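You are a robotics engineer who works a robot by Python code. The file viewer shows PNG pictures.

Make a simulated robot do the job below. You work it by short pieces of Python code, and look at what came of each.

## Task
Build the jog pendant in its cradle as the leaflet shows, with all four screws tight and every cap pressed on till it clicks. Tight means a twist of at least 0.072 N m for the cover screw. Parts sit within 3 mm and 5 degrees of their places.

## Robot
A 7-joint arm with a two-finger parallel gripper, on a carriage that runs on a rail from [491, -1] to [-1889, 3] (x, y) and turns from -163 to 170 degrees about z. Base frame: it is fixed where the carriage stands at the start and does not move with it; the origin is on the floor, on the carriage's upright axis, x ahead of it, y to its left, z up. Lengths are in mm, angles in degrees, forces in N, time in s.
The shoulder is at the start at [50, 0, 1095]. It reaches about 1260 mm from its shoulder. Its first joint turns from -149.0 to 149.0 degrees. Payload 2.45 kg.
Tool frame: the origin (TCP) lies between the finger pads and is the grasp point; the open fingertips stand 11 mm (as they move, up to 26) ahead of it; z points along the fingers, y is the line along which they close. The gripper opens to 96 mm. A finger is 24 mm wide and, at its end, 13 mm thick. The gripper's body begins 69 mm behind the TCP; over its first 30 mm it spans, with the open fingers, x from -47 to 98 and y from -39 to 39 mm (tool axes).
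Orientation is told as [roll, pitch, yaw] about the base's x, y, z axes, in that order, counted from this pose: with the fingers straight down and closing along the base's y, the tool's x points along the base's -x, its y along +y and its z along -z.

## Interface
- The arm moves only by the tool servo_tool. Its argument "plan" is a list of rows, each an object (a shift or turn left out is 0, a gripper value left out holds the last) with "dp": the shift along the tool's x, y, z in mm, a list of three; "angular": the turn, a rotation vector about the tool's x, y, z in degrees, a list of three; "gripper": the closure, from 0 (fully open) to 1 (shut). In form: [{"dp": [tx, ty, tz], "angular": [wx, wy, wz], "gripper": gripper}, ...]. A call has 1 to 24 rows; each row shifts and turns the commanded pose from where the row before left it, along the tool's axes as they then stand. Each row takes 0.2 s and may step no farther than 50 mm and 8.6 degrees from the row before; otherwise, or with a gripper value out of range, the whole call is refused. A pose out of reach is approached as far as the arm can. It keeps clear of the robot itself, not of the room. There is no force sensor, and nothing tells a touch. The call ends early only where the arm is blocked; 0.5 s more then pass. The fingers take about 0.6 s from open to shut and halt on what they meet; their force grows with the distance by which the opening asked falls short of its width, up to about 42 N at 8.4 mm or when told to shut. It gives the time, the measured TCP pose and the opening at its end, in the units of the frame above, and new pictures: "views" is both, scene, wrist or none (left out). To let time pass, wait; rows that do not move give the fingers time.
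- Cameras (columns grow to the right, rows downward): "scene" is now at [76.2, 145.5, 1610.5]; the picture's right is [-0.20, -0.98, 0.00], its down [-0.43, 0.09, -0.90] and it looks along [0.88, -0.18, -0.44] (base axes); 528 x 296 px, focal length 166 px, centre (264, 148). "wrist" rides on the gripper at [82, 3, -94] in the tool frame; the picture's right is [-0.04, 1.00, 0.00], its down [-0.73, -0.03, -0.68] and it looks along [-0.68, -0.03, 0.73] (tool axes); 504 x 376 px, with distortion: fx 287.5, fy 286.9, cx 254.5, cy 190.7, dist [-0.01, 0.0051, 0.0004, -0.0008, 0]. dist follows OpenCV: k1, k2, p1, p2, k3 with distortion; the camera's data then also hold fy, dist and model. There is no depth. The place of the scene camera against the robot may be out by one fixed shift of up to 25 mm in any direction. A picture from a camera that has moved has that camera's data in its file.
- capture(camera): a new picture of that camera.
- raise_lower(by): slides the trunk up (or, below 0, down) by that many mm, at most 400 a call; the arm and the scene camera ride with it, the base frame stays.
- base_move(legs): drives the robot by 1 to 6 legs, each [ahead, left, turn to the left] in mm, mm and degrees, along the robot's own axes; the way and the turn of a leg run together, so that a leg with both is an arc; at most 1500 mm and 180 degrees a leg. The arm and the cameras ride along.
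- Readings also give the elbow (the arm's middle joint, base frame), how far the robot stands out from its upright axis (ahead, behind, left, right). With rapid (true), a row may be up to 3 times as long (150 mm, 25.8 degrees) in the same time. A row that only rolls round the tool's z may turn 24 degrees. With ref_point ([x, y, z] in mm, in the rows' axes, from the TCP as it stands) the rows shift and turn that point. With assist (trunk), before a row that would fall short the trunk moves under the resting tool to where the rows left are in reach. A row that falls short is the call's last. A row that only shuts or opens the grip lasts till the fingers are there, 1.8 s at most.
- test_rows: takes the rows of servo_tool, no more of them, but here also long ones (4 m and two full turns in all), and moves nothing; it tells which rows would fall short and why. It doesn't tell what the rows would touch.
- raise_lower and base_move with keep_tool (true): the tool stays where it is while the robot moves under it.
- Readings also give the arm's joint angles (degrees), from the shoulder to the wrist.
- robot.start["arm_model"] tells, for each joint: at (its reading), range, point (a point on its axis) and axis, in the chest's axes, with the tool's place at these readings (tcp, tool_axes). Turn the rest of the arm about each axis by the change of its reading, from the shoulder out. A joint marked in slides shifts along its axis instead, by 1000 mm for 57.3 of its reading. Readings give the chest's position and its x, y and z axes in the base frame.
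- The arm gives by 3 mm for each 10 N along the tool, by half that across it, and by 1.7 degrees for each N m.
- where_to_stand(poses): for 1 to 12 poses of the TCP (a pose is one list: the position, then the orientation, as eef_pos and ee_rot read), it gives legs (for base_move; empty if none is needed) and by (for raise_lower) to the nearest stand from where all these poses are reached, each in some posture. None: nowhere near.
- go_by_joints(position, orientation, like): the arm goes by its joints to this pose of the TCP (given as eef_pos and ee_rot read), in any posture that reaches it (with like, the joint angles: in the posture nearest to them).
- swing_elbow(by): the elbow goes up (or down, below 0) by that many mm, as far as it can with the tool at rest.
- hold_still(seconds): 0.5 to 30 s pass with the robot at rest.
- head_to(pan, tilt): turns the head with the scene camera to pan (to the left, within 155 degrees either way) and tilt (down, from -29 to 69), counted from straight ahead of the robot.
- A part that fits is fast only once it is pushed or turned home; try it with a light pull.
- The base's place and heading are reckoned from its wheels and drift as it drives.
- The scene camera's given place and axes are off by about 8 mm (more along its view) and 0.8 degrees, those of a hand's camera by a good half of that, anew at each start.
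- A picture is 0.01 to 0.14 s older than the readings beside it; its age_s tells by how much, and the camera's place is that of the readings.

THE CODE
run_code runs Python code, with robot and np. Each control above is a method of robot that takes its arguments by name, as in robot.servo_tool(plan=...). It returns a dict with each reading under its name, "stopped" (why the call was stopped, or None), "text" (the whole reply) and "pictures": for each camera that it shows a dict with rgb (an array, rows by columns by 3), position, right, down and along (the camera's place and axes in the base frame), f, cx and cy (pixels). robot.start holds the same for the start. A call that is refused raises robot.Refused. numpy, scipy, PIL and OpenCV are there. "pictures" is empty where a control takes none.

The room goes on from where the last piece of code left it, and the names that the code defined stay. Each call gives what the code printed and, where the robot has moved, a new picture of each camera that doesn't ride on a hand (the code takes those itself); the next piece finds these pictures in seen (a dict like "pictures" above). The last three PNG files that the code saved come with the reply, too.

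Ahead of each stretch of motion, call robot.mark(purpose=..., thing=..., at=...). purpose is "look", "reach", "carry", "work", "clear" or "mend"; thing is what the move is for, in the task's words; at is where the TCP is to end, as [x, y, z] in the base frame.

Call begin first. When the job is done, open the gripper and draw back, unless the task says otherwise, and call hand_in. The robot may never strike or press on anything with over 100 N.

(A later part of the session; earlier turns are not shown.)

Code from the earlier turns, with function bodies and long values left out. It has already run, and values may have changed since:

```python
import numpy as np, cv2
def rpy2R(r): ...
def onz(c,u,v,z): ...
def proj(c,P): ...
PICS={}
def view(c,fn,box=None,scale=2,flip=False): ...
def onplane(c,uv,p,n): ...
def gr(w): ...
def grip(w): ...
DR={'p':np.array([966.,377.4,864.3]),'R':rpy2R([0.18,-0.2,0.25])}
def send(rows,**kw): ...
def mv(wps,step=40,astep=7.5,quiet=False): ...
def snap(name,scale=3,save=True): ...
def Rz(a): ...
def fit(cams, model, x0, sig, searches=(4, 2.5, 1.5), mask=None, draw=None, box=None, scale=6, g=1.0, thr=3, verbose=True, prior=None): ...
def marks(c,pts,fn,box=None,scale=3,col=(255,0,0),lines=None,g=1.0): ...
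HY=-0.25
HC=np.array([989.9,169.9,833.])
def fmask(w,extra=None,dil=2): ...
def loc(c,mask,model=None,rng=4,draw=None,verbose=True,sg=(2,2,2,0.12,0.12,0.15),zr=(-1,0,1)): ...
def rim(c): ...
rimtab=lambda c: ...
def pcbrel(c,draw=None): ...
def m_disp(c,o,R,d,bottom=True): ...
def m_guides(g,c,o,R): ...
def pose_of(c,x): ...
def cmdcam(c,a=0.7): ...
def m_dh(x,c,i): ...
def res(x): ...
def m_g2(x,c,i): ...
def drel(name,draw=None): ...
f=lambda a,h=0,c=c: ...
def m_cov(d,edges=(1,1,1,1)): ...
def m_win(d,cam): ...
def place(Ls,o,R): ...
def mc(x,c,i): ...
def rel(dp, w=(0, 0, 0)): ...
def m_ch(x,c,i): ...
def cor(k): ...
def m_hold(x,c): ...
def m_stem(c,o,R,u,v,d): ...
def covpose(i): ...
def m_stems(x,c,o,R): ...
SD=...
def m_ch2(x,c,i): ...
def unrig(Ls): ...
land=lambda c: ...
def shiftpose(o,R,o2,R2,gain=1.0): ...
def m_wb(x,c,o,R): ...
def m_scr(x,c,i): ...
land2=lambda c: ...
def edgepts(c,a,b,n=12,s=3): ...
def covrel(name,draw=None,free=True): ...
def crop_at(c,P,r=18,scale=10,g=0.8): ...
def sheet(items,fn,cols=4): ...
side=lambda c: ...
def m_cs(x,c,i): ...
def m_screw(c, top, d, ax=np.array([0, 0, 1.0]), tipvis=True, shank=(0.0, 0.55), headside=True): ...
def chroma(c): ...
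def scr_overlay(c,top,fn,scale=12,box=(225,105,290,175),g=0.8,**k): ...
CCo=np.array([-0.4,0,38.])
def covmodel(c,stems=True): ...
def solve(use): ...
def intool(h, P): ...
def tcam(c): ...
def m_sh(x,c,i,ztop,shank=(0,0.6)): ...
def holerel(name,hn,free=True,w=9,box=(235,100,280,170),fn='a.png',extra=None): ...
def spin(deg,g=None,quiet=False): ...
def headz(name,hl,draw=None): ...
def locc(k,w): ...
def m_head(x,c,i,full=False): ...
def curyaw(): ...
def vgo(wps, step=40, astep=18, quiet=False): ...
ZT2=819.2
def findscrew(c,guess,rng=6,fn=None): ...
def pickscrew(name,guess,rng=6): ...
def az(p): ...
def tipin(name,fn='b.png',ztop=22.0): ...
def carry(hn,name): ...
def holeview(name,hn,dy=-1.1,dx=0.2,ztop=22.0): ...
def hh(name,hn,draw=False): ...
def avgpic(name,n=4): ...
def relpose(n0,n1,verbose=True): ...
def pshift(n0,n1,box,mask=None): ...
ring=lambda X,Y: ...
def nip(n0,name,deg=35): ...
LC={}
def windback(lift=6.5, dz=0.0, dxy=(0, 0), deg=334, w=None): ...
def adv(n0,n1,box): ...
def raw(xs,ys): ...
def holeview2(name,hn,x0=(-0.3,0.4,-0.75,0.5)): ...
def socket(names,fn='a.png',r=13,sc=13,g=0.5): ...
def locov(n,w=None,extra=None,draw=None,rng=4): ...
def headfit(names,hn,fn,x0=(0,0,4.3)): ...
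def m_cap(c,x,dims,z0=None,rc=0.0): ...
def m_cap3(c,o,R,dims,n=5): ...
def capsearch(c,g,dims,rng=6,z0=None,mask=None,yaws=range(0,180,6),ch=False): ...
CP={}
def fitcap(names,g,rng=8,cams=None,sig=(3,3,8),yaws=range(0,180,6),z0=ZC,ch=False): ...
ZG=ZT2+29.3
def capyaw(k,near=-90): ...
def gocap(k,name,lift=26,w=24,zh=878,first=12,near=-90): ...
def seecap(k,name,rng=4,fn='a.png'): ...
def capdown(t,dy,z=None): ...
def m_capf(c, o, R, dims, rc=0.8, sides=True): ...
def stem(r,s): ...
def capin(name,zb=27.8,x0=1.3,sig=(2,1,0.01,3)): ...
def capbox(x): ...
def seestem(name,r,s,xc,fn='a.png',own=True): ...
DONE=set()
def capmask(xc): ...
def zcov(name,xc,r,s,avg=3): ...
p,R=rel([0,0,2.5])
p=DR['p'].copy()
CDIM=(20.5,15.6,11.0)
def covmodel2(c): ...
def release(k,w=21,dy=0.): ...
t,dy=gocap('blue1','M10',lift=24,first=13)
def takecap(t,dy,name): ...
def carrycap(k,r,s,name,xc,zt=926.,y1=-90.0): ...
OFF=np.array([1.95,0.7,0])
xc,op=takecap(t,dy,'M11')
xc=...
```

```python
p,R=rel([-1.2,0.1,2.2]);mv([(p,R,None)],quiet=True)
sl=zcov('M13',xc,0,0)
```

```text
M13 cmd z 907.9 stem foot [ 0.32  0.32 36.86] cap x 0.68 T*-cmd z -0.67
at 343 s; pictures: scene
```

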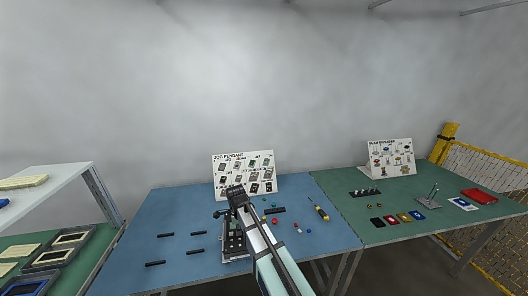

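```python
def seton(name,xc,r,s,dx,dy,sl,to=30.0):
    dz=sl[2]-xc[2]-(to-27.8);p,R=rel([dx,dy,0.3]);p2,_=rel([dx,dy,dz]);mv([(p,R,None),(p2,R,None,2.6)],quiet=True)
    return zcov(name,xc,r,s)
def presshome(name,k,xc,r,s,sl,free):
    robot.mark(purpose='work',thing=k.rstrip('12')+' cap',at=[float(DR['p'][0]),float(DR['p'][1]),898.])
    prev=list(PICS)[-1]
    p,R=rel([0,0,10.]);mv([(p,R,None,3.4)],quiet=True);s1=zcov(name+'p',xc,r,s);relpose(prev,name+'p')
    T=LC[name+'p']['T'];p=DR['p'].copy();p[2]=T[2]-free+1.8;mv([(p,R,None,5.5)],quiet=True);s2=zcov(name+'q',xc,r,s);d=relpose(name+'p',name+'q')
    print('gap under cap %.2f, rose on pull %.2f'%(s1[2]-xc[2],-d[2]));return s1,s2
sl=seton('M14',xc,0,0,-0.7,0.2,sl)
if sl[2]-xc[2]<3.6: presshome('M15','blue1',xc,0,0,sl,-0.7)
```

```text
M14 cmd z 901.5 stem foot [ 1.45 -0.11 31.55] cap x 0.72 T*-cmd z 0.40
M15p cmd z 891.5 stem foot [ 1.1   0.08 29.68] cap x 0.69 T*-cmd z 8.55
M14 -> M15p shift [ 0.37 -0.21  1.88] turn [-0.18 -0.05 -0.  ] n 184 med 0.24
M15q cmd z 902.6 stem foot [ 1.12  0.08 29.67] cap x 0.70 T*-cmd z -2.51
M15p -> M15q shift [0.01 0.03 0.02] turn [ 0.17 -0.12  0.02] n 186 med 0.173
gap under cap 1.38, rose on pull -0.02
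at 346 s; pictures: scene
```

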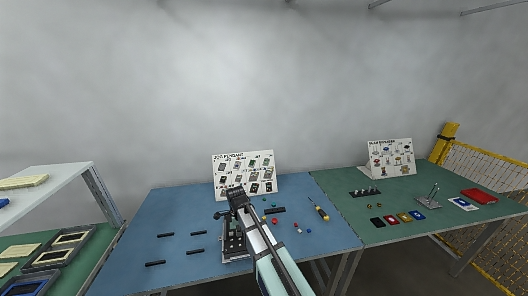

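```python
DONE.add((0,0));release('blue1',22);snap('M16',save=False)
t,dy=gocap('yellow2','M17',lift=24,first=13);view(PICS['M17'],'b.png',scale=2,flip=True)
```

```text
open 21.7
t 349.0 T [1067.74   21.98  878.92] [  0.08   0.19 -72.79] open 23.9 | T-cmd [-2.23  1.04  0.92] [ 0.21 -0.02 -0.38] j [-1.8, 90.0, 6.5, 6.5, 0.1, -90.1, 74.5]
yellow2 at [1070.82   22.94  107.75] in tool [ 0.97  1.87 59.08] dyaw 0.5
at 349 s; pictures: scene, a.png, b.png
```

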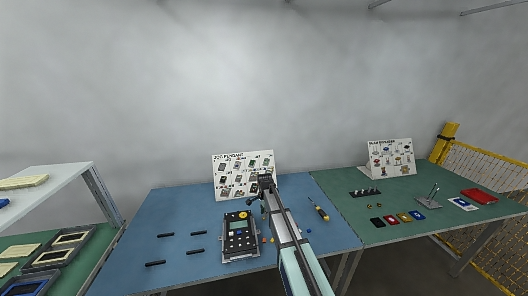

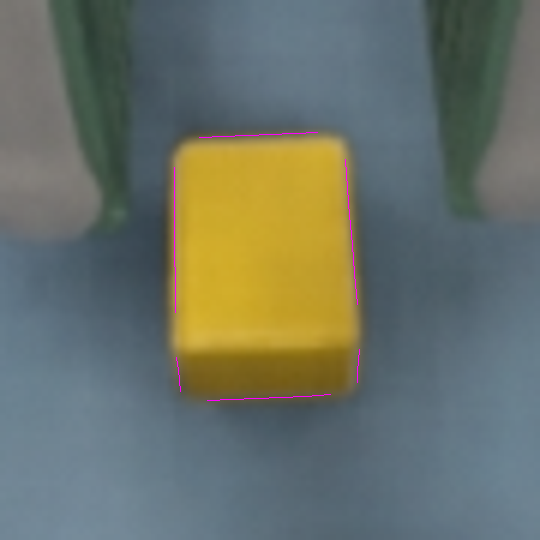

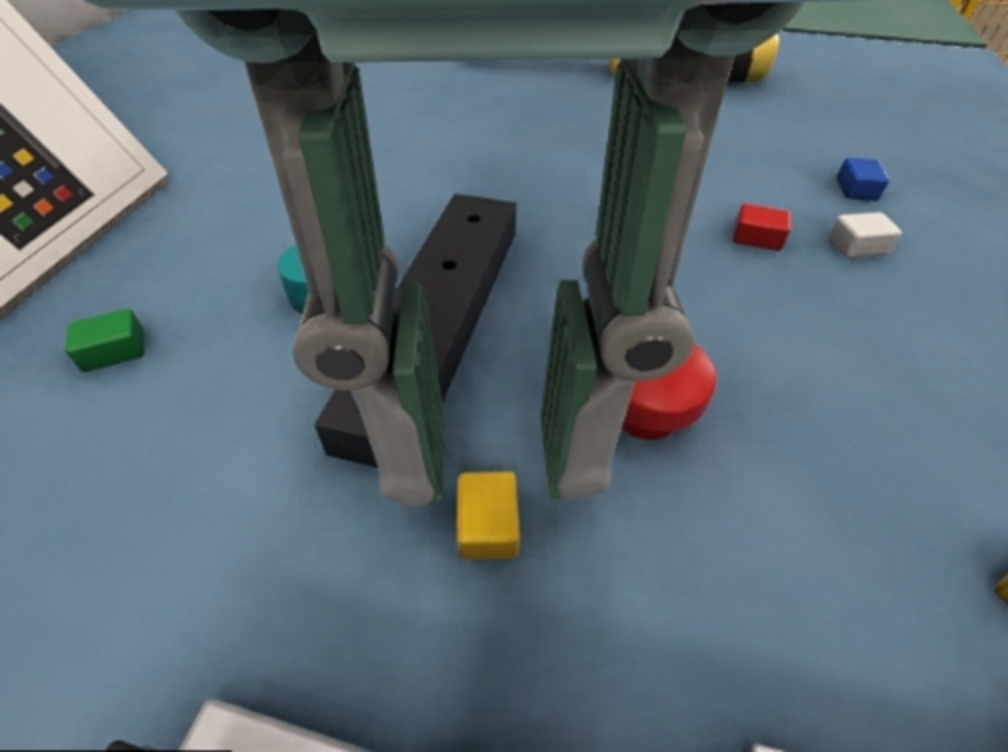

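```python
OFF=np.array([1.95,-1.0,0])
xc,op=takecap(t,dy,'M18')
if 15<op<17: sl,xc=carrycap('yellow2',0,-1,'M19',xc)
```

```text
t 350.0 T [1070.51   21.55  849.22] [  0.01   0.06 -72.21] open 23.9 | T-cmd [-0.96  0.49  0.32] [ 0.06  0.01 -0.35] j [-1.8, 87.6, 6.6, 6.6, 0.1, -87.6, 74.0]
opening 16.0 
cap in hand [ 2.92  0.37 28.3   0.05]
t 353.1 T [963.23 129.7  910.03] [  0.02   0.19 -89.92] open 16.0 | T-cmd [-0.13  1.64 -0.07] [ 0.19 -0.02  0.08] j [-12.6, 93.1, 3.9, 3.9, 0.2, -93.1, 102.5]
M19 stem foot in tool [ 3.51  0.06 39.68] cap [ 2.85  0.43 28.3  -0.51] T*-cmd [-1.49 -0.02 -0.06] yaw -89.79
at 353 s; pictures: scene, a.png
```

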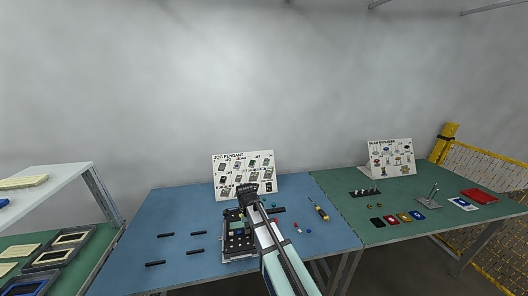

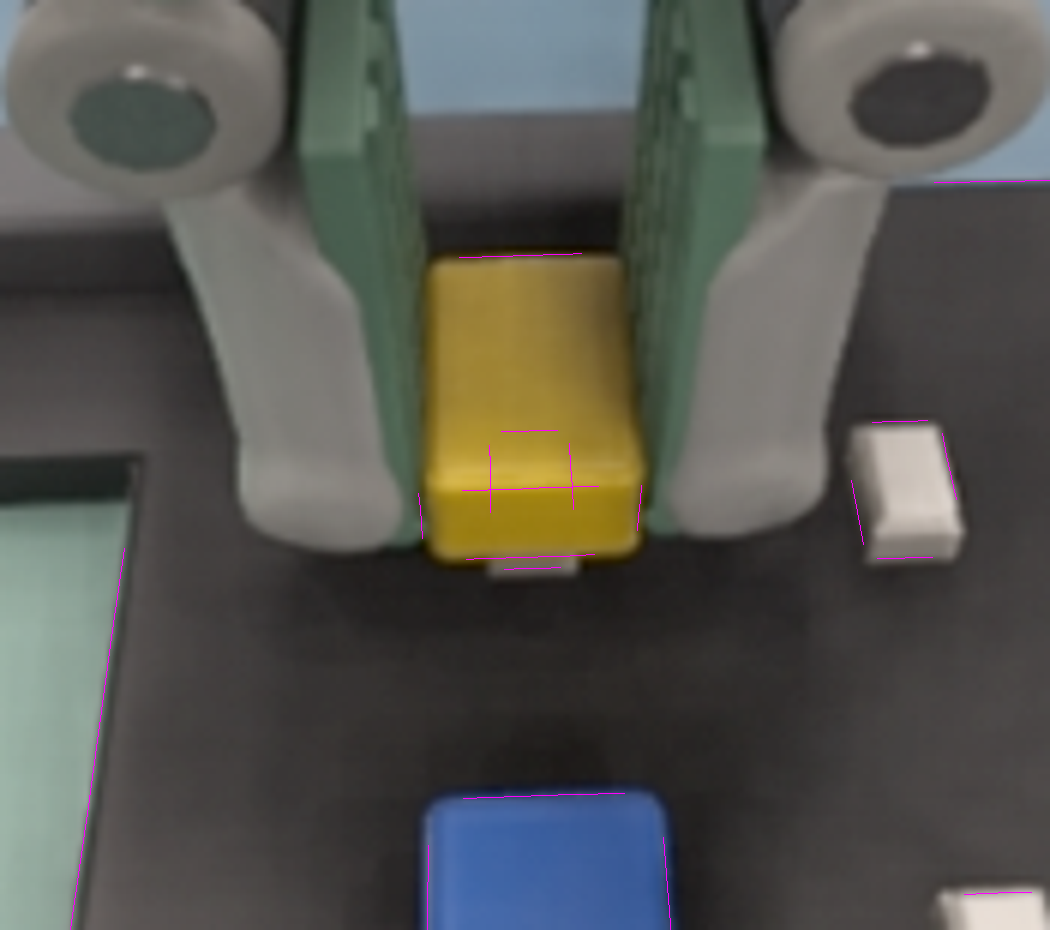

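```python
sl=seton('M20',xc,0,-1,0.4,-0.3,sl)
if sl[2]-xc[2]<3.8: presshome('M21','yellow2',xc,0,-1,sl,-0.2)
```

```text
M20 cmd z 900.9 stem foot [ 2.88  0.74 31.15] cap x 2.85 T*-cmd z 0.63
M21p cmd z 890.9 stem foot [ 2.42  0.07 30.72] cap x 2.85 T*-cmd z 10.20
M20 -> M21p shift [0.43 0.43 1.22] turn [-0.23  0.06  0.06] n 153 med 0.182
M21q cmd z 903.1 stem foot [ 2.43  0.04 30.68] cap x 2.82 T*-cmd z -2.03
M21p -> M21q shift [ 0.08 -0.    0.02] turn [ 0.03 -0.36  0.05] n 138 med 0.206
gap under cap 2.42, rose on pull -0.02
at 356 s; pictures: scene
```

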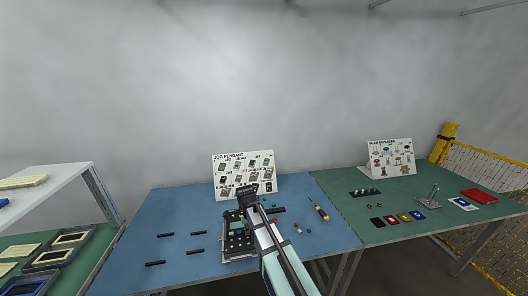

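```python
DONE.add((0,-1));release('yellow2',22);avgpic('M22',4)
def capheights(name,keys,fn=None,extra=None):
    c=cor(name);mk=fmask(c['op'],extra);h=loc(c,mk,model=covmodel2,verbose=False,sg=(3,3,3,.12,.12,.15),zr=(-2,-1,0,1,2));LC[name]=h;out={};Ls=[]
    for (r,s) in keys:
        S=stem(r,s);m=lambda x,c,i:m_cap3(c,S+[x[1],x[2],x[0]],Rz(90+HY),CDIM)
        u=proj(h,S+[0,0,6])[0]
        if not(10<u[0]<494 and 10<u[1]<340) or mk[int(u[1]),int(u[0])]: continue
        try: x=fit([h],m,[1,0,0],[2,0.15,0.15],searches=(2.5,1.5,1),mask=mk,verbose=False)
        except Exception: continue
        out[(r,s)]=round(float(x[0]),2);Ls+=m(x,h,0)
    print(name,out)
    if fn:
        A=np.vstack([proj(h,l) for l in Ls]);b=(int(A[:,0].min()-25),int(A[:,1].min()-25),int(A[:,0].max()+25),int(A[:,1].max()+25))
        marks(h,[],fn,b,min(6,900/(b[3]-b[1]),1400/(b[2]-b[0])),lines=[proj(h,l) for l in Ls],g=0.7)
    return out
capheights('M9',[(0,1)]);capheights('M16',[(0,1),(0,0)]);capheights('M22',sorted(DONE),'b.png')
def poly(c,yaw,L,W): return np.array([c[:2]+Rz(yaw)[:2,:2]@[a*L/2,b*W/2] for a,b in((1,1),(-1,1),(-1,-1),(1,-1))],np.float32)
def clearance(k,w,others):
    c=np.array(CP[k]);F=poly(c,c[2],24,w+26);out={}
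    for o in others:
        P=poly(np.array(CP[o]),CP[o][2],21,16);pts=np.vstack([np.linspace(P[i],P[(i+1)%4],12) for i in range(4)])
        out[o]=round(min(-cv2.pointPolygonTest(F,(float(p[0]),float(p[1])),True) for p in pts),1)
    return out
print(clearance('yellow1',23,['orange']),clearance('white2',23,['red','blue2']),clearance('blue2',23,['red']))
```

```text
open 21.6
M9 {(0, 1): 1.72}
M16 {(0, 1): 1.66, (0, 0): 0.76}
M22 {(0, -1): 0.98, (0, 0): 0.56}
{'orange': 5.4} {'red': 15.8, 'blue2': 12.4} {'red': 37.1}
at 357 s; pictures: scene, b.png
```

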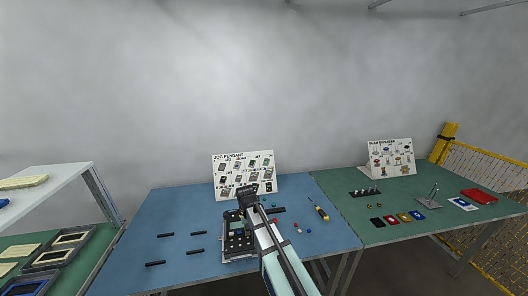

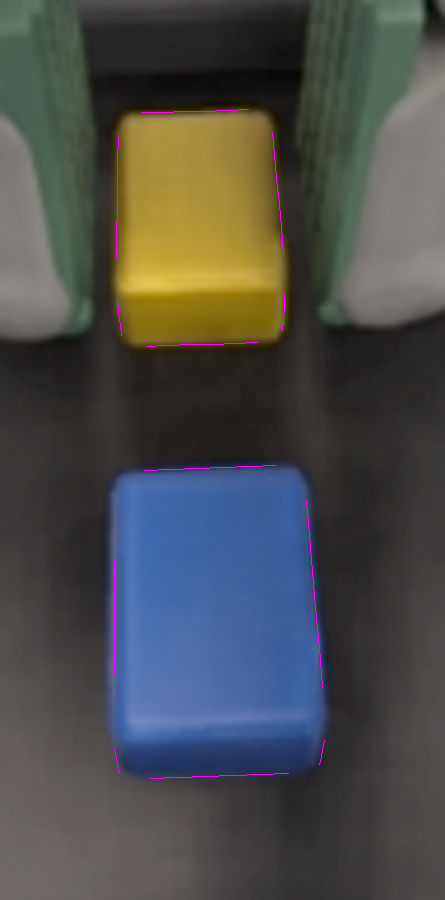

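```python
t=tcam(PICS['M19']);box=(170,60,345,215)
def bp(xs,ys,x): return np.ravel(onplane(t,(box[2]-xs/6-.5,box[3]-ys/6-.5),np.array([x,0,0.]),np.array([1.,0,0])))
for nm,(xs,ys) in dict(Lout=(240,490),Lwaist=(238,440),Lup=(215,330),Lin=(424,520),Rin=(645,520),Rout=(828,480),Rwaist=(826,430),Rup=(850,320),Ltip=(340,551),Rtip=(730,539)).items():
    print(nm,bp(xs,ys,13.3),bp(xs,ys,11.3))
marks(tcam(PICS['M19']),[],'a.png',(195,105,320,175),10,g=0.7)
```

```text
Lout [13.3  20.82 17.29] [11.3  21.38 20.54]
Lwaist [13.3  20.17 10.95] [11.3 20.7 14. ]
Lup [13.3  20.03 -1.47] [11.3  20.56  1.2 ]
Lin [13.3   8.17 22.24] [11.3   8.33 25.65]
Rin [13.3  -7.94 23.37] [11.3  -8.27 26.81]
Rout [ 13.3  -20.83  18.74] [ 11.3  -21.56  22.04]
Rwaist [ 13.3  -19.86  12.23] [ 11.3  -20.56  15.32]
Rup [ 13.3  -19.8   -0.34] [ 11.3  -20.51   2.37]
Ltip [13.3  14.57 26.25] [11.3  14.93 29.78]
Rtip [ 13.3  -14.46  26.58] [ 11.3  -14.99  30.12]
at 357 s; pictures: a.png
```

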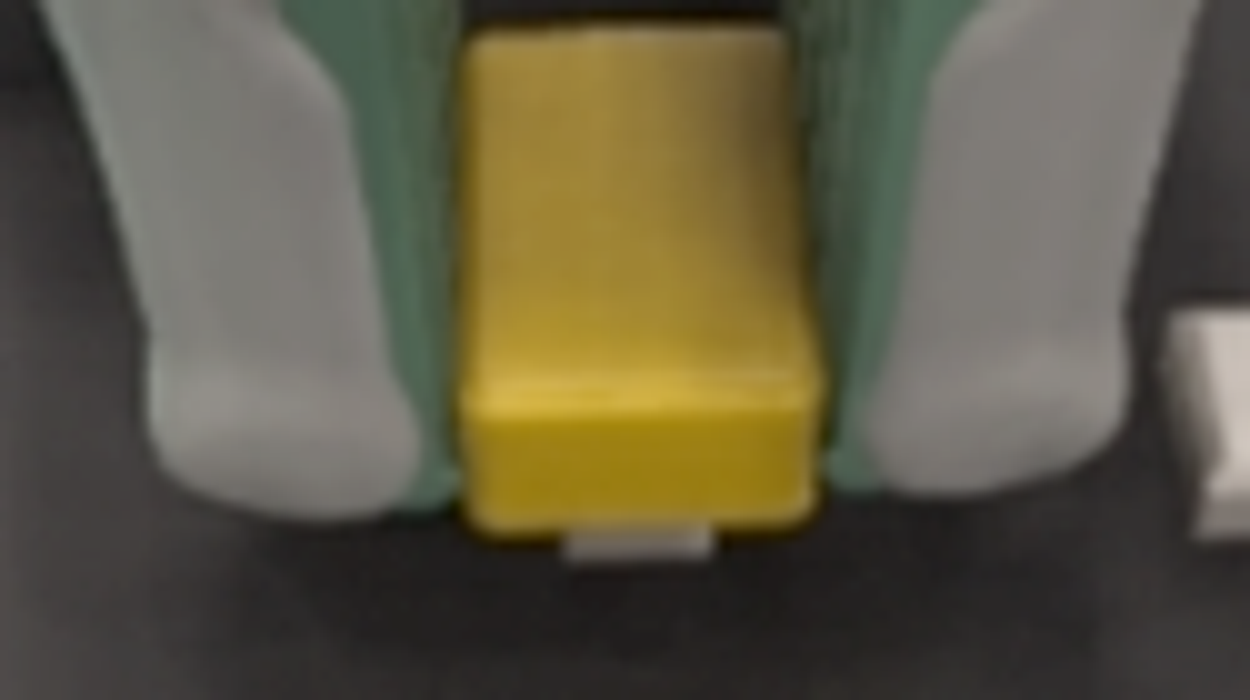

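```python
t,dy=gocap('yellow1','M23',lift=24,first=13,w=23);view(PICS['M23'],'b.png',scale=2,flip=True)
```

```text
t 359.1 T [926.99  10.78 878.87] [  0.21  -0.2  -41.67] open 22.3 | T-cmd [-0.52  3.21  0.87] [ 0.03 -0.29  0.11] j [-1.0, 90.0, 2.4, 2.4, 0.0, -89.8, 42.7]
yellow1 at [928.04   8.82 138.92] in tool [-0.12  0.45 59.06] dyaw 0.6
at 359 s; pictures: scene, a.png, b.png
```

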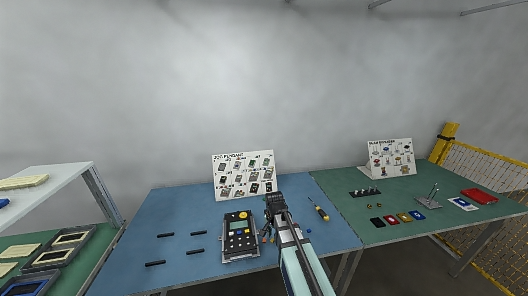

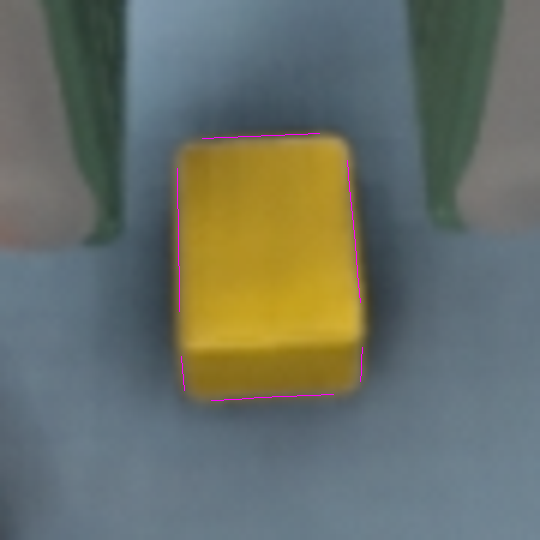

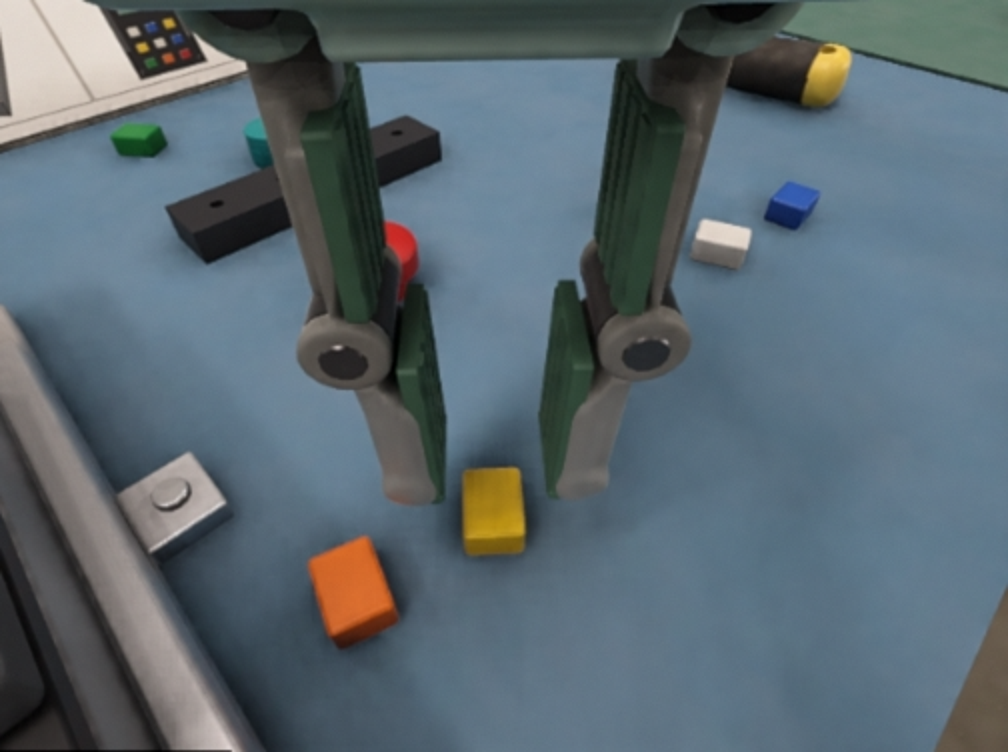

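```python
def takecap(t,dy,name):
    capdown(t,dy,ZG+1.0);r=grip(0);avgpic(name,2)
    xc,Ls=capin(name,29.3);print('cap in hand',xc);return xc,r['opening']
xc,op=takecap(t,dy,'M24')
if 15<op<17: sl,xc=carrycap('yellow1',1,1,'M25',xc)
```

```text
t 360.0 T [928.1    8.82 848.24] [  0.11  -0.1  -41.23] open 22.3 | T-cmd [-0.5   2.16 -1.26] [ 0.02 -0.15 -0.04] j [-0.9, 86.9, 2.4, 2.4, 0.0, -86.8, 42.1]
opening 15.9 
cap in hand [ 0.85  0.29 29.3  -0.47]
t 363.6 T [932.87 208.38 910.38] [  0.16  -0.13 -89.92] open 15.9 | T-cmd [-0.25  2.04 -0.72] [-0.13 -0.16  0.08] j [-20.9, 93.1, 3.7, 3.7, -0.2, -93.0, 110.8]
M25 stem foot in tool [-0.14 -1.04 40.46] cap [ 1.02  0.18 29.3  -0.12] T*-cmd [-0.65  1.78 -0.28] yaw -89.86
at 364 s; pictures: scene, a.png
```

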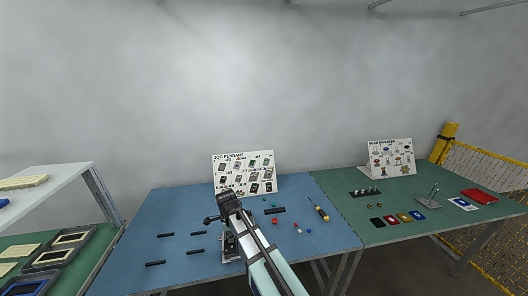

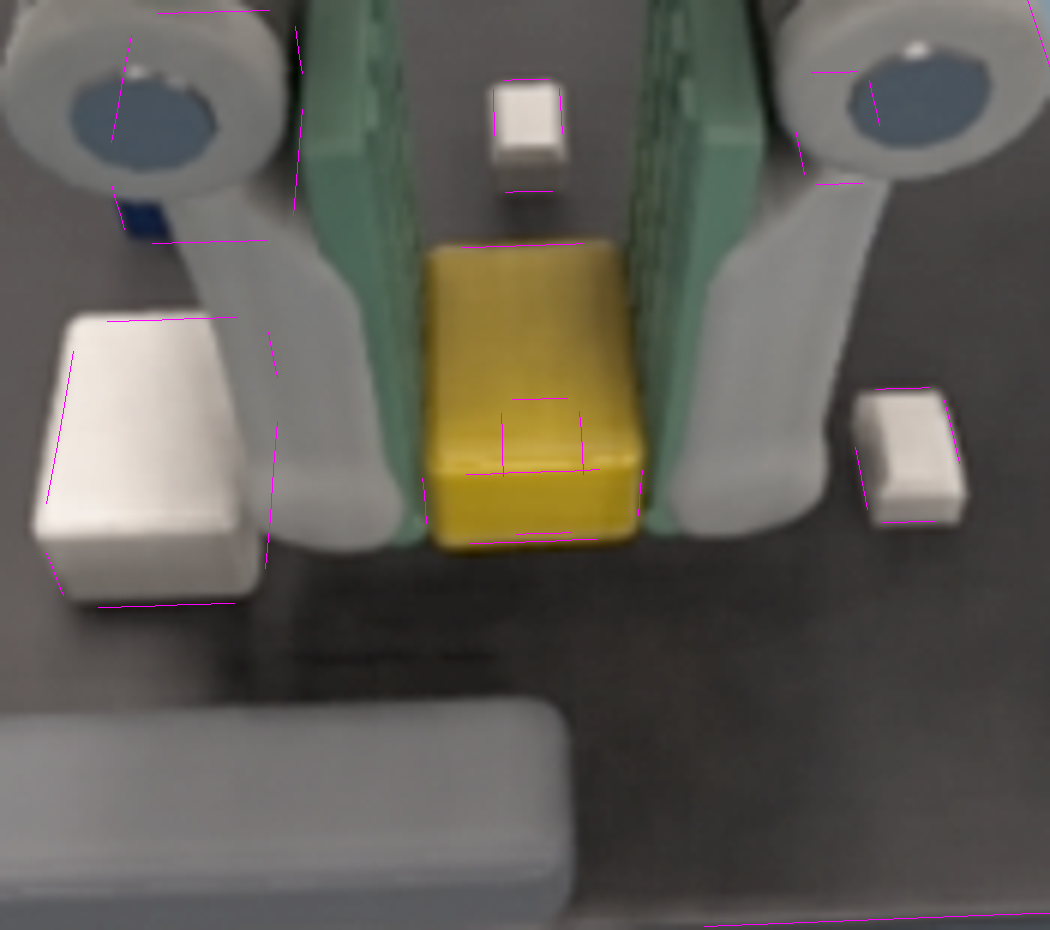

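```python
p,R=rel([-1.4,-1.05,2.4]);mv([(p,R,None)],quiet=True)
sl=zcov('M26',xc,1,1)
def okxy(sl,xc): return np.array([sl[0]-xc[0]-0.4,sl[1]-xc[1]+0.15])
e=okxy(sl,xc);print(e)
if np.abs(e).max()<0.8:
    sl=seton('M27',xc,1,1,*e,sl)
    if sl[2]-xc[2]<3.6: presshome('M28','yellow1',xc,1,1,sl,-0.4)
```

```text
M26 cmd z 908.7 stem foot [ 1.42 -0.25 37.9 ] cap x 1.04 T*-cmd z -0.42
[-0.01 -0.28]
M27 cmd z 902.3 stem foot [ 1.85  0.31 32.  ] cap x 1.03 T*-cmd z 0.11
M28p cmd z 892.3 stem foot [ 1.7  -0.03 30.25] cap x 1.01 T*-cmd z 8.36
M27 -> M28p shift [0.21 0.3  1.75] turn [-0.16  0.    0.  ] n 196 med 0.264
M28q cmd z 902.9 stem foot [ 1.73 -0.03 30.23] cap x 1.00 T*-cmd z -2.21
M28p -> M28q shift [-0.01  0.01  0.02] turn [ 0.18 -0.13 -0.01] n 191 med 0.174
gap under cap 0.95, rose on pull -0.02
at 367 s; pictures: scene
```

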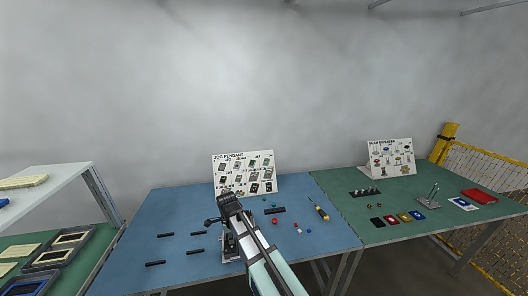

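```python
DONE.add((1,1));release('yellow1',19.7,-0.7);avgpic('M29',3)
CAPC={}
for k in ['white2','blue2','red','green']:
    g=CP.get(k,None);cs=[cmdcam(cor('M17')),cmdcam(cor('M23'))] if k!='red' else [cmdcam(cor('M17'))]
    if g is None: g=np.ravel(onz(cs[0],504-104/2-.5,376-332/2-.5,ZT2+11))
    x,ims=fitcap(None,g[:2],7,cams=cs,z0=ZT2);print(k,x,g);CAPC[k]=x;CP[k]=x-[1.2,-0.8,0]
capheights('M29',sorted(DONE))
t,dy=gocap('white2','M30',lift=26,first=14)
marks(tcam(PICS['M29']),[],'b.png',(190,70,345,215),5,g=0.7)
```

```text
open 19.4
white2 [ 951.21 -146.12   25.16] [ 949.11 -144.97   19.97]
blue2 [ 944.43 -195.96   96.92] [ 942.12 -195.36   94.12]
red [ 992.61 -140.14  171.81] [ 990.75 -140.31  174.19]
green [1218.86   -8.05   42.17] [1215.77   -6.83  830.2 ]
M29 {(0, 1): 2.57, (1, 1): 1.28}
t 370.5 T [ 949.32 -145.51  877.78] [   0.24    0.35 -154.87] open 23.7 | T-cmd [-0.54  0.8  -0.22] [-0.07 -0.42 -0.02] j [14.3, 89.9, 3.5, 3.5, 0.1, -89.5, 140.6]
white2 at [ 951.31 -147.81   21.41] in tool [ 0.35  2.02 58.75] dyaw -3.7
at 370 s; pictures: scene, a.png, b.png
```

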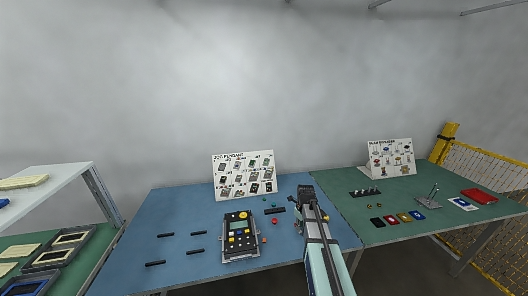

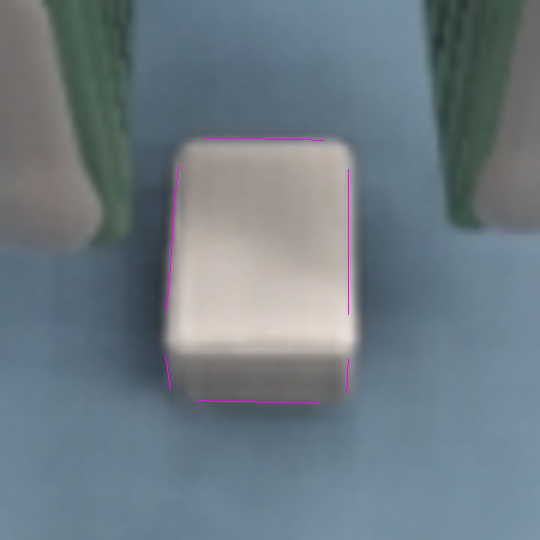

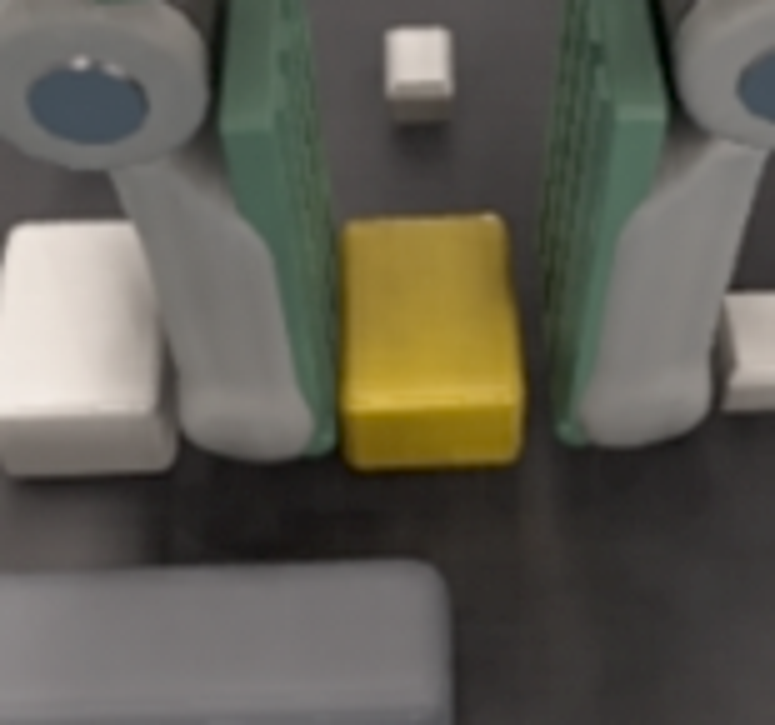

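```python
xc,op=takecap(t,dy,'M31')
if 15<op<17: sl,xc=carrycap('white2',1,0,'M32',xc);print(okxy(sl,xc))
```

```text
t 371.6 T [ 948.19 -146.83  849.21] [   0.17    0.26 -158.64] open 23.7 | T-cmd [-1.51  1.34 -0.29] [-0.07 -0.31 -0.07] j [14.5, 87.2, 3.6, 3.6, 0.0, -86.9, 144.2]
opening 16.0 
cap in hand [ 2.33  0.12 29.3  -0.57]
t 375.9 T [931.25 168.23 910.28] [  0.36   0.14 -90.08] open 16.0 | T-cmd [-1.87  1.4  -0.82] [ 0.14 -0.36 -0.08] j [-17.1, 93.2, 3.3, 3.3, 0.0, -92.8, 107.1]
M32 stem foot in tool [ 1.1  -0.7  40.31] cap [ 2.51  0.11 29.3  -0.18] T*-cmd [-1.33  1.86 -0.43] yaw -90.0
[-1.81 -0.67]
at 376 s; pictures: scene, a.png
```

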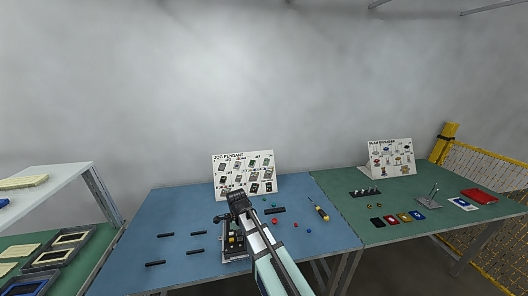

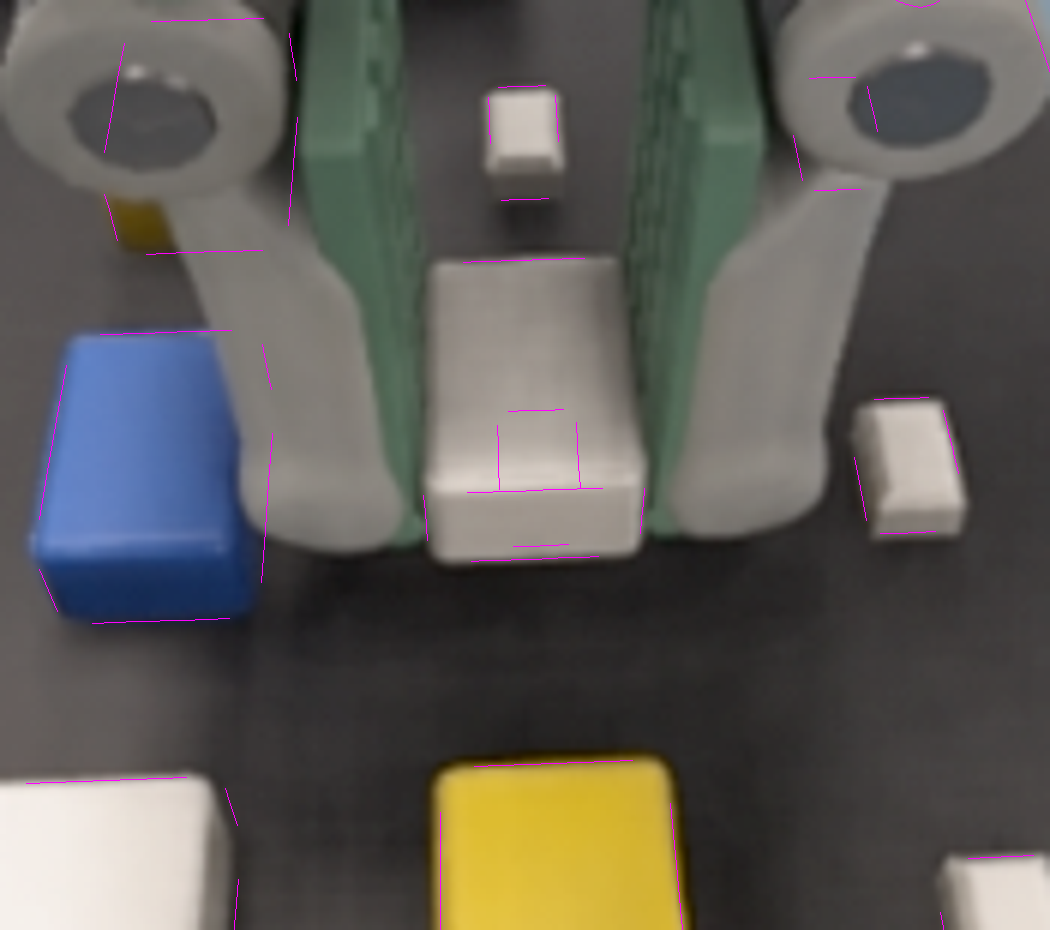

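```python
def finishcap(base,k,r,s,sl,xc,free):
    e=okxy(sl,xc)
    if np.abs(e).max()>0.75:
        p,R=rel([e[0]*0.92,e[1],2.4]);mv([(p,R,None)],quiet=True);sl=zcov(base+'a',xc,r,s);e=okxy(sl,xc);print('left',e)
    if np.abs(e).max()<0.8:
        sl=seton(base+'b',xc,r,s,*e,sl)
        if sl[2]-xc[2]<3.7: presshome(base+'c',k,xc,r,s,sl,free);return True
    print('NOT PRESSED',sl);return False
ok=finishcap('M33','white2',1,0,sl,xc,-0.45)
```

```text
M33a cmd z 908.7 stem foot [ 2.47 -0.59 38.14] cap x 2.51 T*-cmd z -0.19
left [-0.44 -0.55]
M33b cmd z 902.1 stem foot [ 3.05  0.48 31.71] cap x 2.45 T*-cmd z 0.05
M33cp cmd z 892.1 stem foot [ 2.62  0.1  30.21] cap x 2.44 T*-cmd z 8.55
M33b -> M33cp shift [0.39 0.32 1.6 ] turn [-0.16  0.07 -0.01] n 171 med 0.186
M33cq cmd z 902.9 stem foot [ 2.6   0.12 30.21] cap x 2.43 T*-cmd z -2.23
M33cp -> M33cq shift [ 0.07  0.08 -0.  ] turn [ 0.58 -0.28 -0.  ] n 188 med 0.342
gap under cap 0.91, rose on pull 0.00
at 379 s; pictures: scene
```

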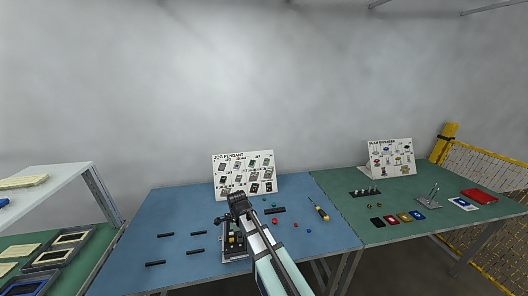

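```python
DONE.add((1,0));release('white2',19.7,-0.4);avgpic('M34',3)
OFF=np.array([1.3,-2.3,0])
t,dy=gocap('blue2','M35',lift=26,first=14)
marks(tcam(PICS['M34']),[],'b.png',(160,40,365,235),4,g=0.7)
```

```text
open 19.7
t 382.7 T [ 942.99 -195.71  879.23] [ -0.02   0.12 -83.23] open 23.5 | T-cmd [-1.21  1.58  1.23] [ 0.12  0.04 -0.14] j [19.2, 90.0, 3.8, 3.8, 0.1, -90.1, 64.1]
blue2 at [ 944.36 -198.     94.  ] in tool [-1.36  0.41 59.17] dyaw -2.8
at 383 s; pictures: scene, a.png, b.png
```

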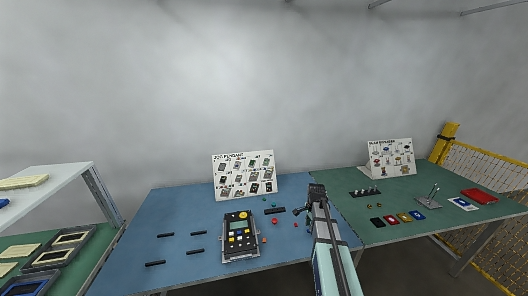

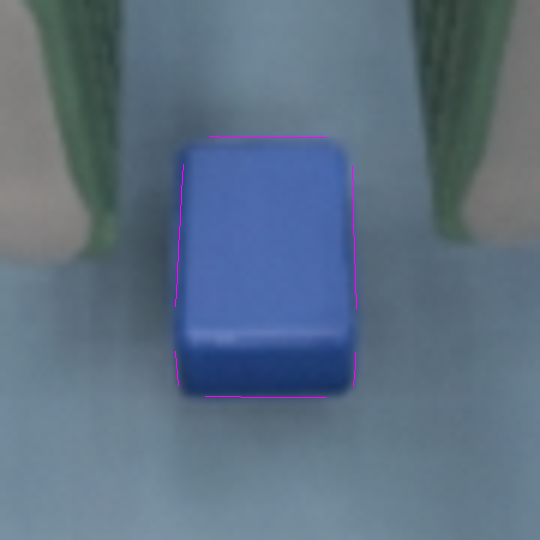

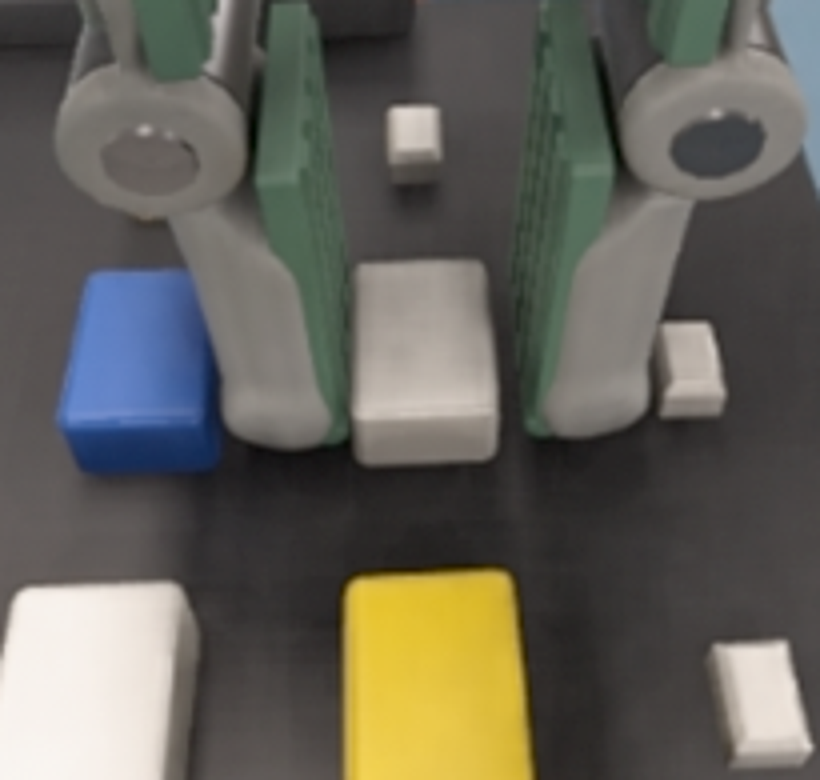

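```python
xc,op=takecap(t,dy,'M36')
if 15<op<17: sl,xc=carrycap('blue2',1,-1,'M37',xc);print(okxy(sl,xc))
```

```text
t 383.6 T [ 943.81 -198.18  850.87] [  0.13   0.02 -85.89] open 23.5 | T-cmd [-0.7   1.75  1.37] [ 0.02 -0.12 -0.03] j [19.4, 87.3, 3.9, 3.9, 0.0, -87.3, 66.4]
opening 16.0 
cap in hand [ 2.58  0.25 29.3  -0.24]
t 388.1 T [930.82 129.02 911.27] [  0.42   0.07 -90.11] open 16.0 | T-cmd [-1.35  1.79  0.17] [ 0.07 -0.42 -0.11] j [-13.3, 93.3, 3.0, 3.0, 0.0, -93.0, 103.3]
M37 stem foot in tool [ 2.41  0.12 40.17] cap [ 2.66  0.37 29.3  -0.47] T*-cmd [-1.42  2.06 -0.58] yaw -89.97
[-0.65 -0.1 ]
at 388 s; pictures: scene, a.png
```

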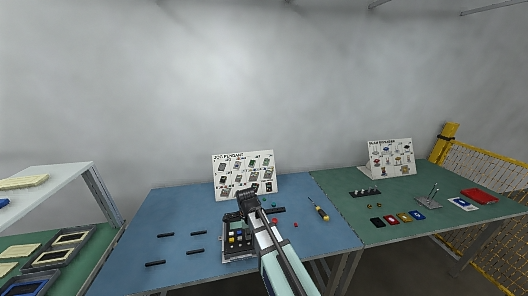

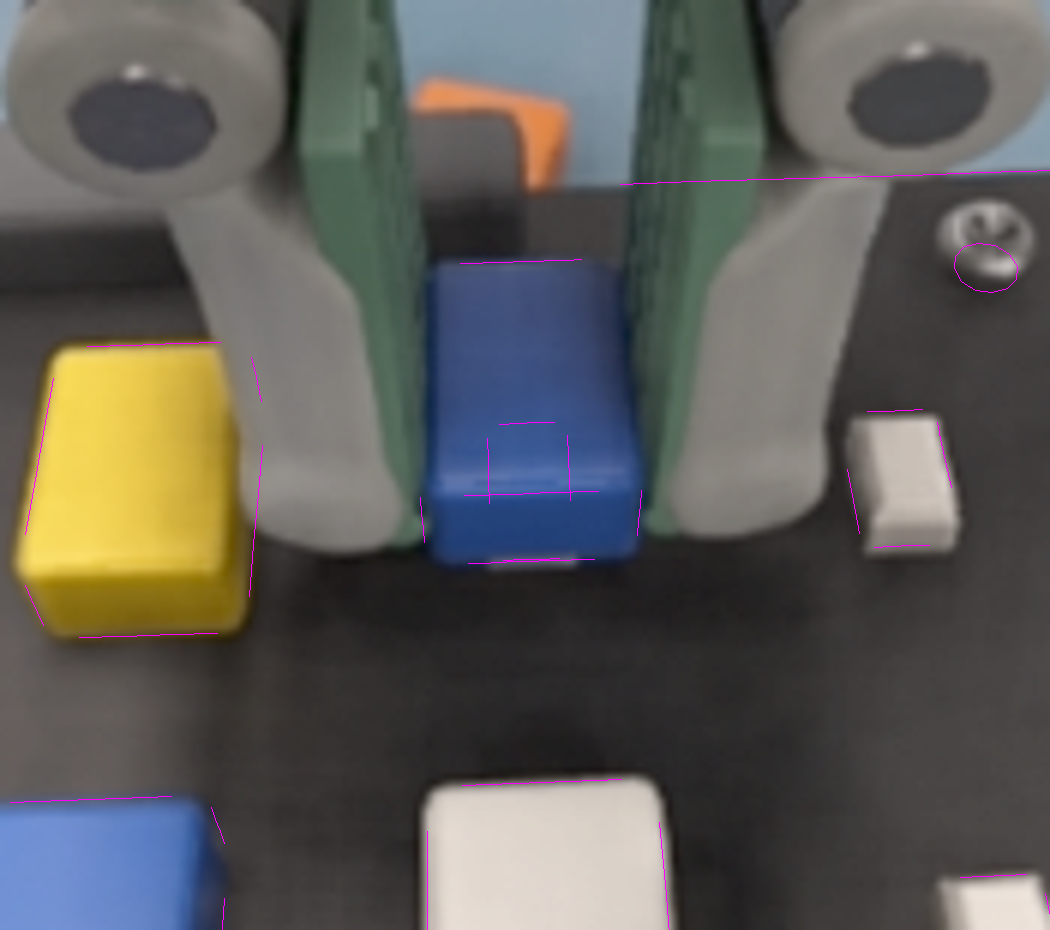

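```python
def covmodel2(c):
    cam=Rz(-HY)@(c['position']-HC)-CCo;cl=dict(c);cl['position']=cam
    Ls=covmodel(c,stems=False)
    for r in range(3):
        for s in(-1,0,1):
            if (r,s) not in DONE: Ls+=[l+CCo for l in m_stem(cl,np.zeros(3),np.eye(3),SD[0]-r*SD[1],s*SD[2],SD[3:7])]
            else: Ls+=[l+CCo for l in m_cap3(cl,np.array([SD[0]-r*SD[1],s*SD[2],1.2]),Rz(90),(20.7,15.8,11.0),3)]
    return Ls
sl=zcov('M37b',xc,1,-1);print(okxy(sl,xc))
ok=finishcap('M38','blue2',1,-1,sl,xc,-0.5)
```

```text
M37b cmd z 911.1 stem foot [ 2.53  0.09 40.23] cap x 2.67 T*-cmd z -0.52
[-0.53 -0.12]
M38b cmd z 902.4 stem foot [ 2.99 -0.18 32.44] cap x 2.61 T*-cmd z 0.46
M38cp cmd z 892.4 stem foot [ 2.5   0.04 30.79] cap x 2.60 T*-cmd z 8.81
M38b -> M38cp shift [ 0.43 -0.27  1.59] turn [-0.18  0.41 -0.02] n 157 med 0.353
M38cq cmd z 903.5 stem foot [ 2.49  0.05 30.75] cap x 2.60 T*-cmd z -2.33
M38cp -> M38cq shift [-0.02  0.06  0.03] turn [ 0.19 -0.17  0.01] n 160 med 0.291
gap under cap 1.49, rose on pull -0.03
at 391 s; pictures: scene
```

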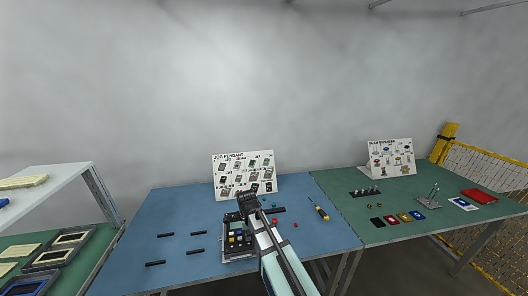

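```python
DONE.add((1,-1));release('blue2',19.7,-0.4);avgpic('M39',3)
c=cmdcam(cor('M17'))
A=np.ravel(onz(c,504-167/2-.5,376-176/2-.5,ZT2));B=np.ravel(onz(c,504-2/2-.5,376-316/2-.5,ZT2));print('foot',A,B)
u=(B-A)/np.linalg.norm(B-A)
for s in[(10,15),(80,88)]:
    print(np.ravel(onplane(c,(504-s[0]/2-.5,376-s[1]/2-.5),A,u)))
view(PICS['L1'],'a.png',scale=2,flip=True);print(cor('L1')['position'])
```

```text
open 19.5
foot [1278.51 -119.95  819.2 ] [1273.22  -12.62  819.2 ]
[1320.47 -117.88  888.77]
[1303.9  -118.7   860.13]
[1064.77   -1.71 1130.51]
at 392 s; pictures: scene, a.png
```

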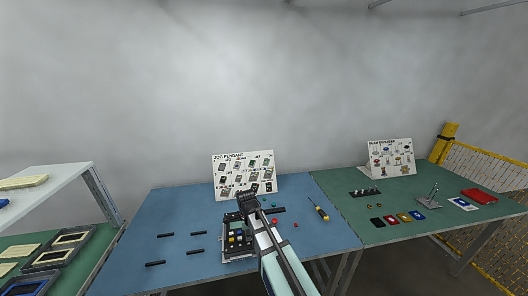

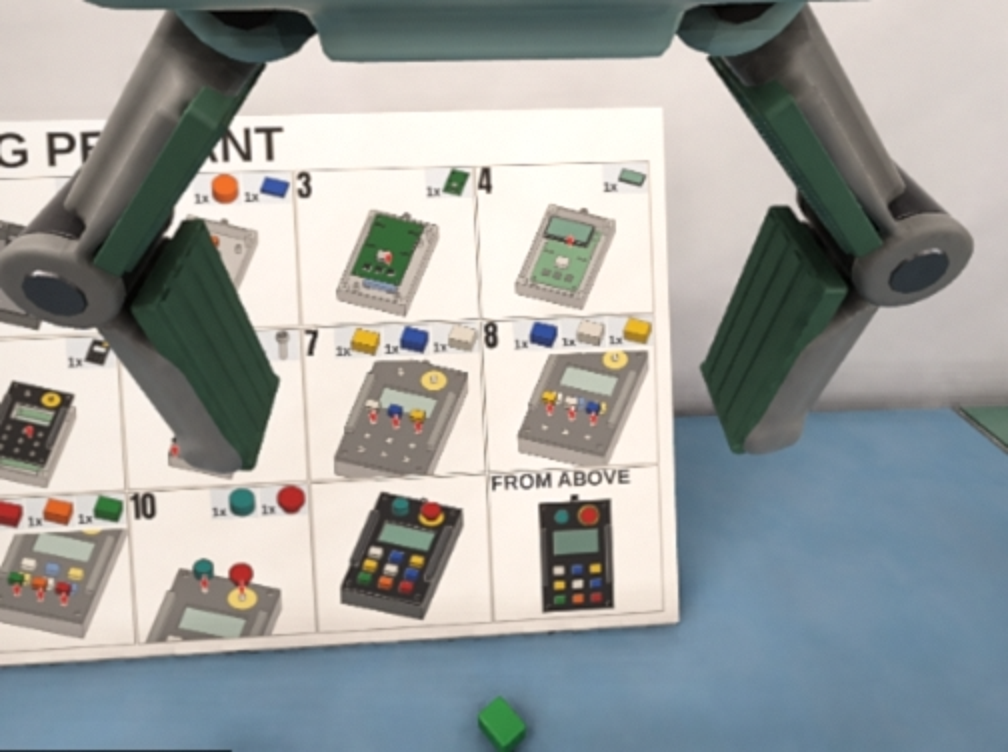

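```python
t,dy=gocap('green','M40',lift=26,first=14,near=20);view(PICS['M40'],'b.png',scale=2,flip=True)
```

```text
t 394.8 T [1218.91   -6.04  879.51] [-0.17 -0.28 42.1 ] open 23.5 | T-cmd [-1.19  1.43  1.51] [ 0.06 -0.32 -0.08] j [0.4, 90.0, 10.8, 10.8, 0.1, -89.8, -42.6]
green at [1218.24   -8.71   39.27] in tool [ 2.52 -0.05 59.24] dyaw -2.8
at 395 s; pictures: scene, a.png, b.png
```

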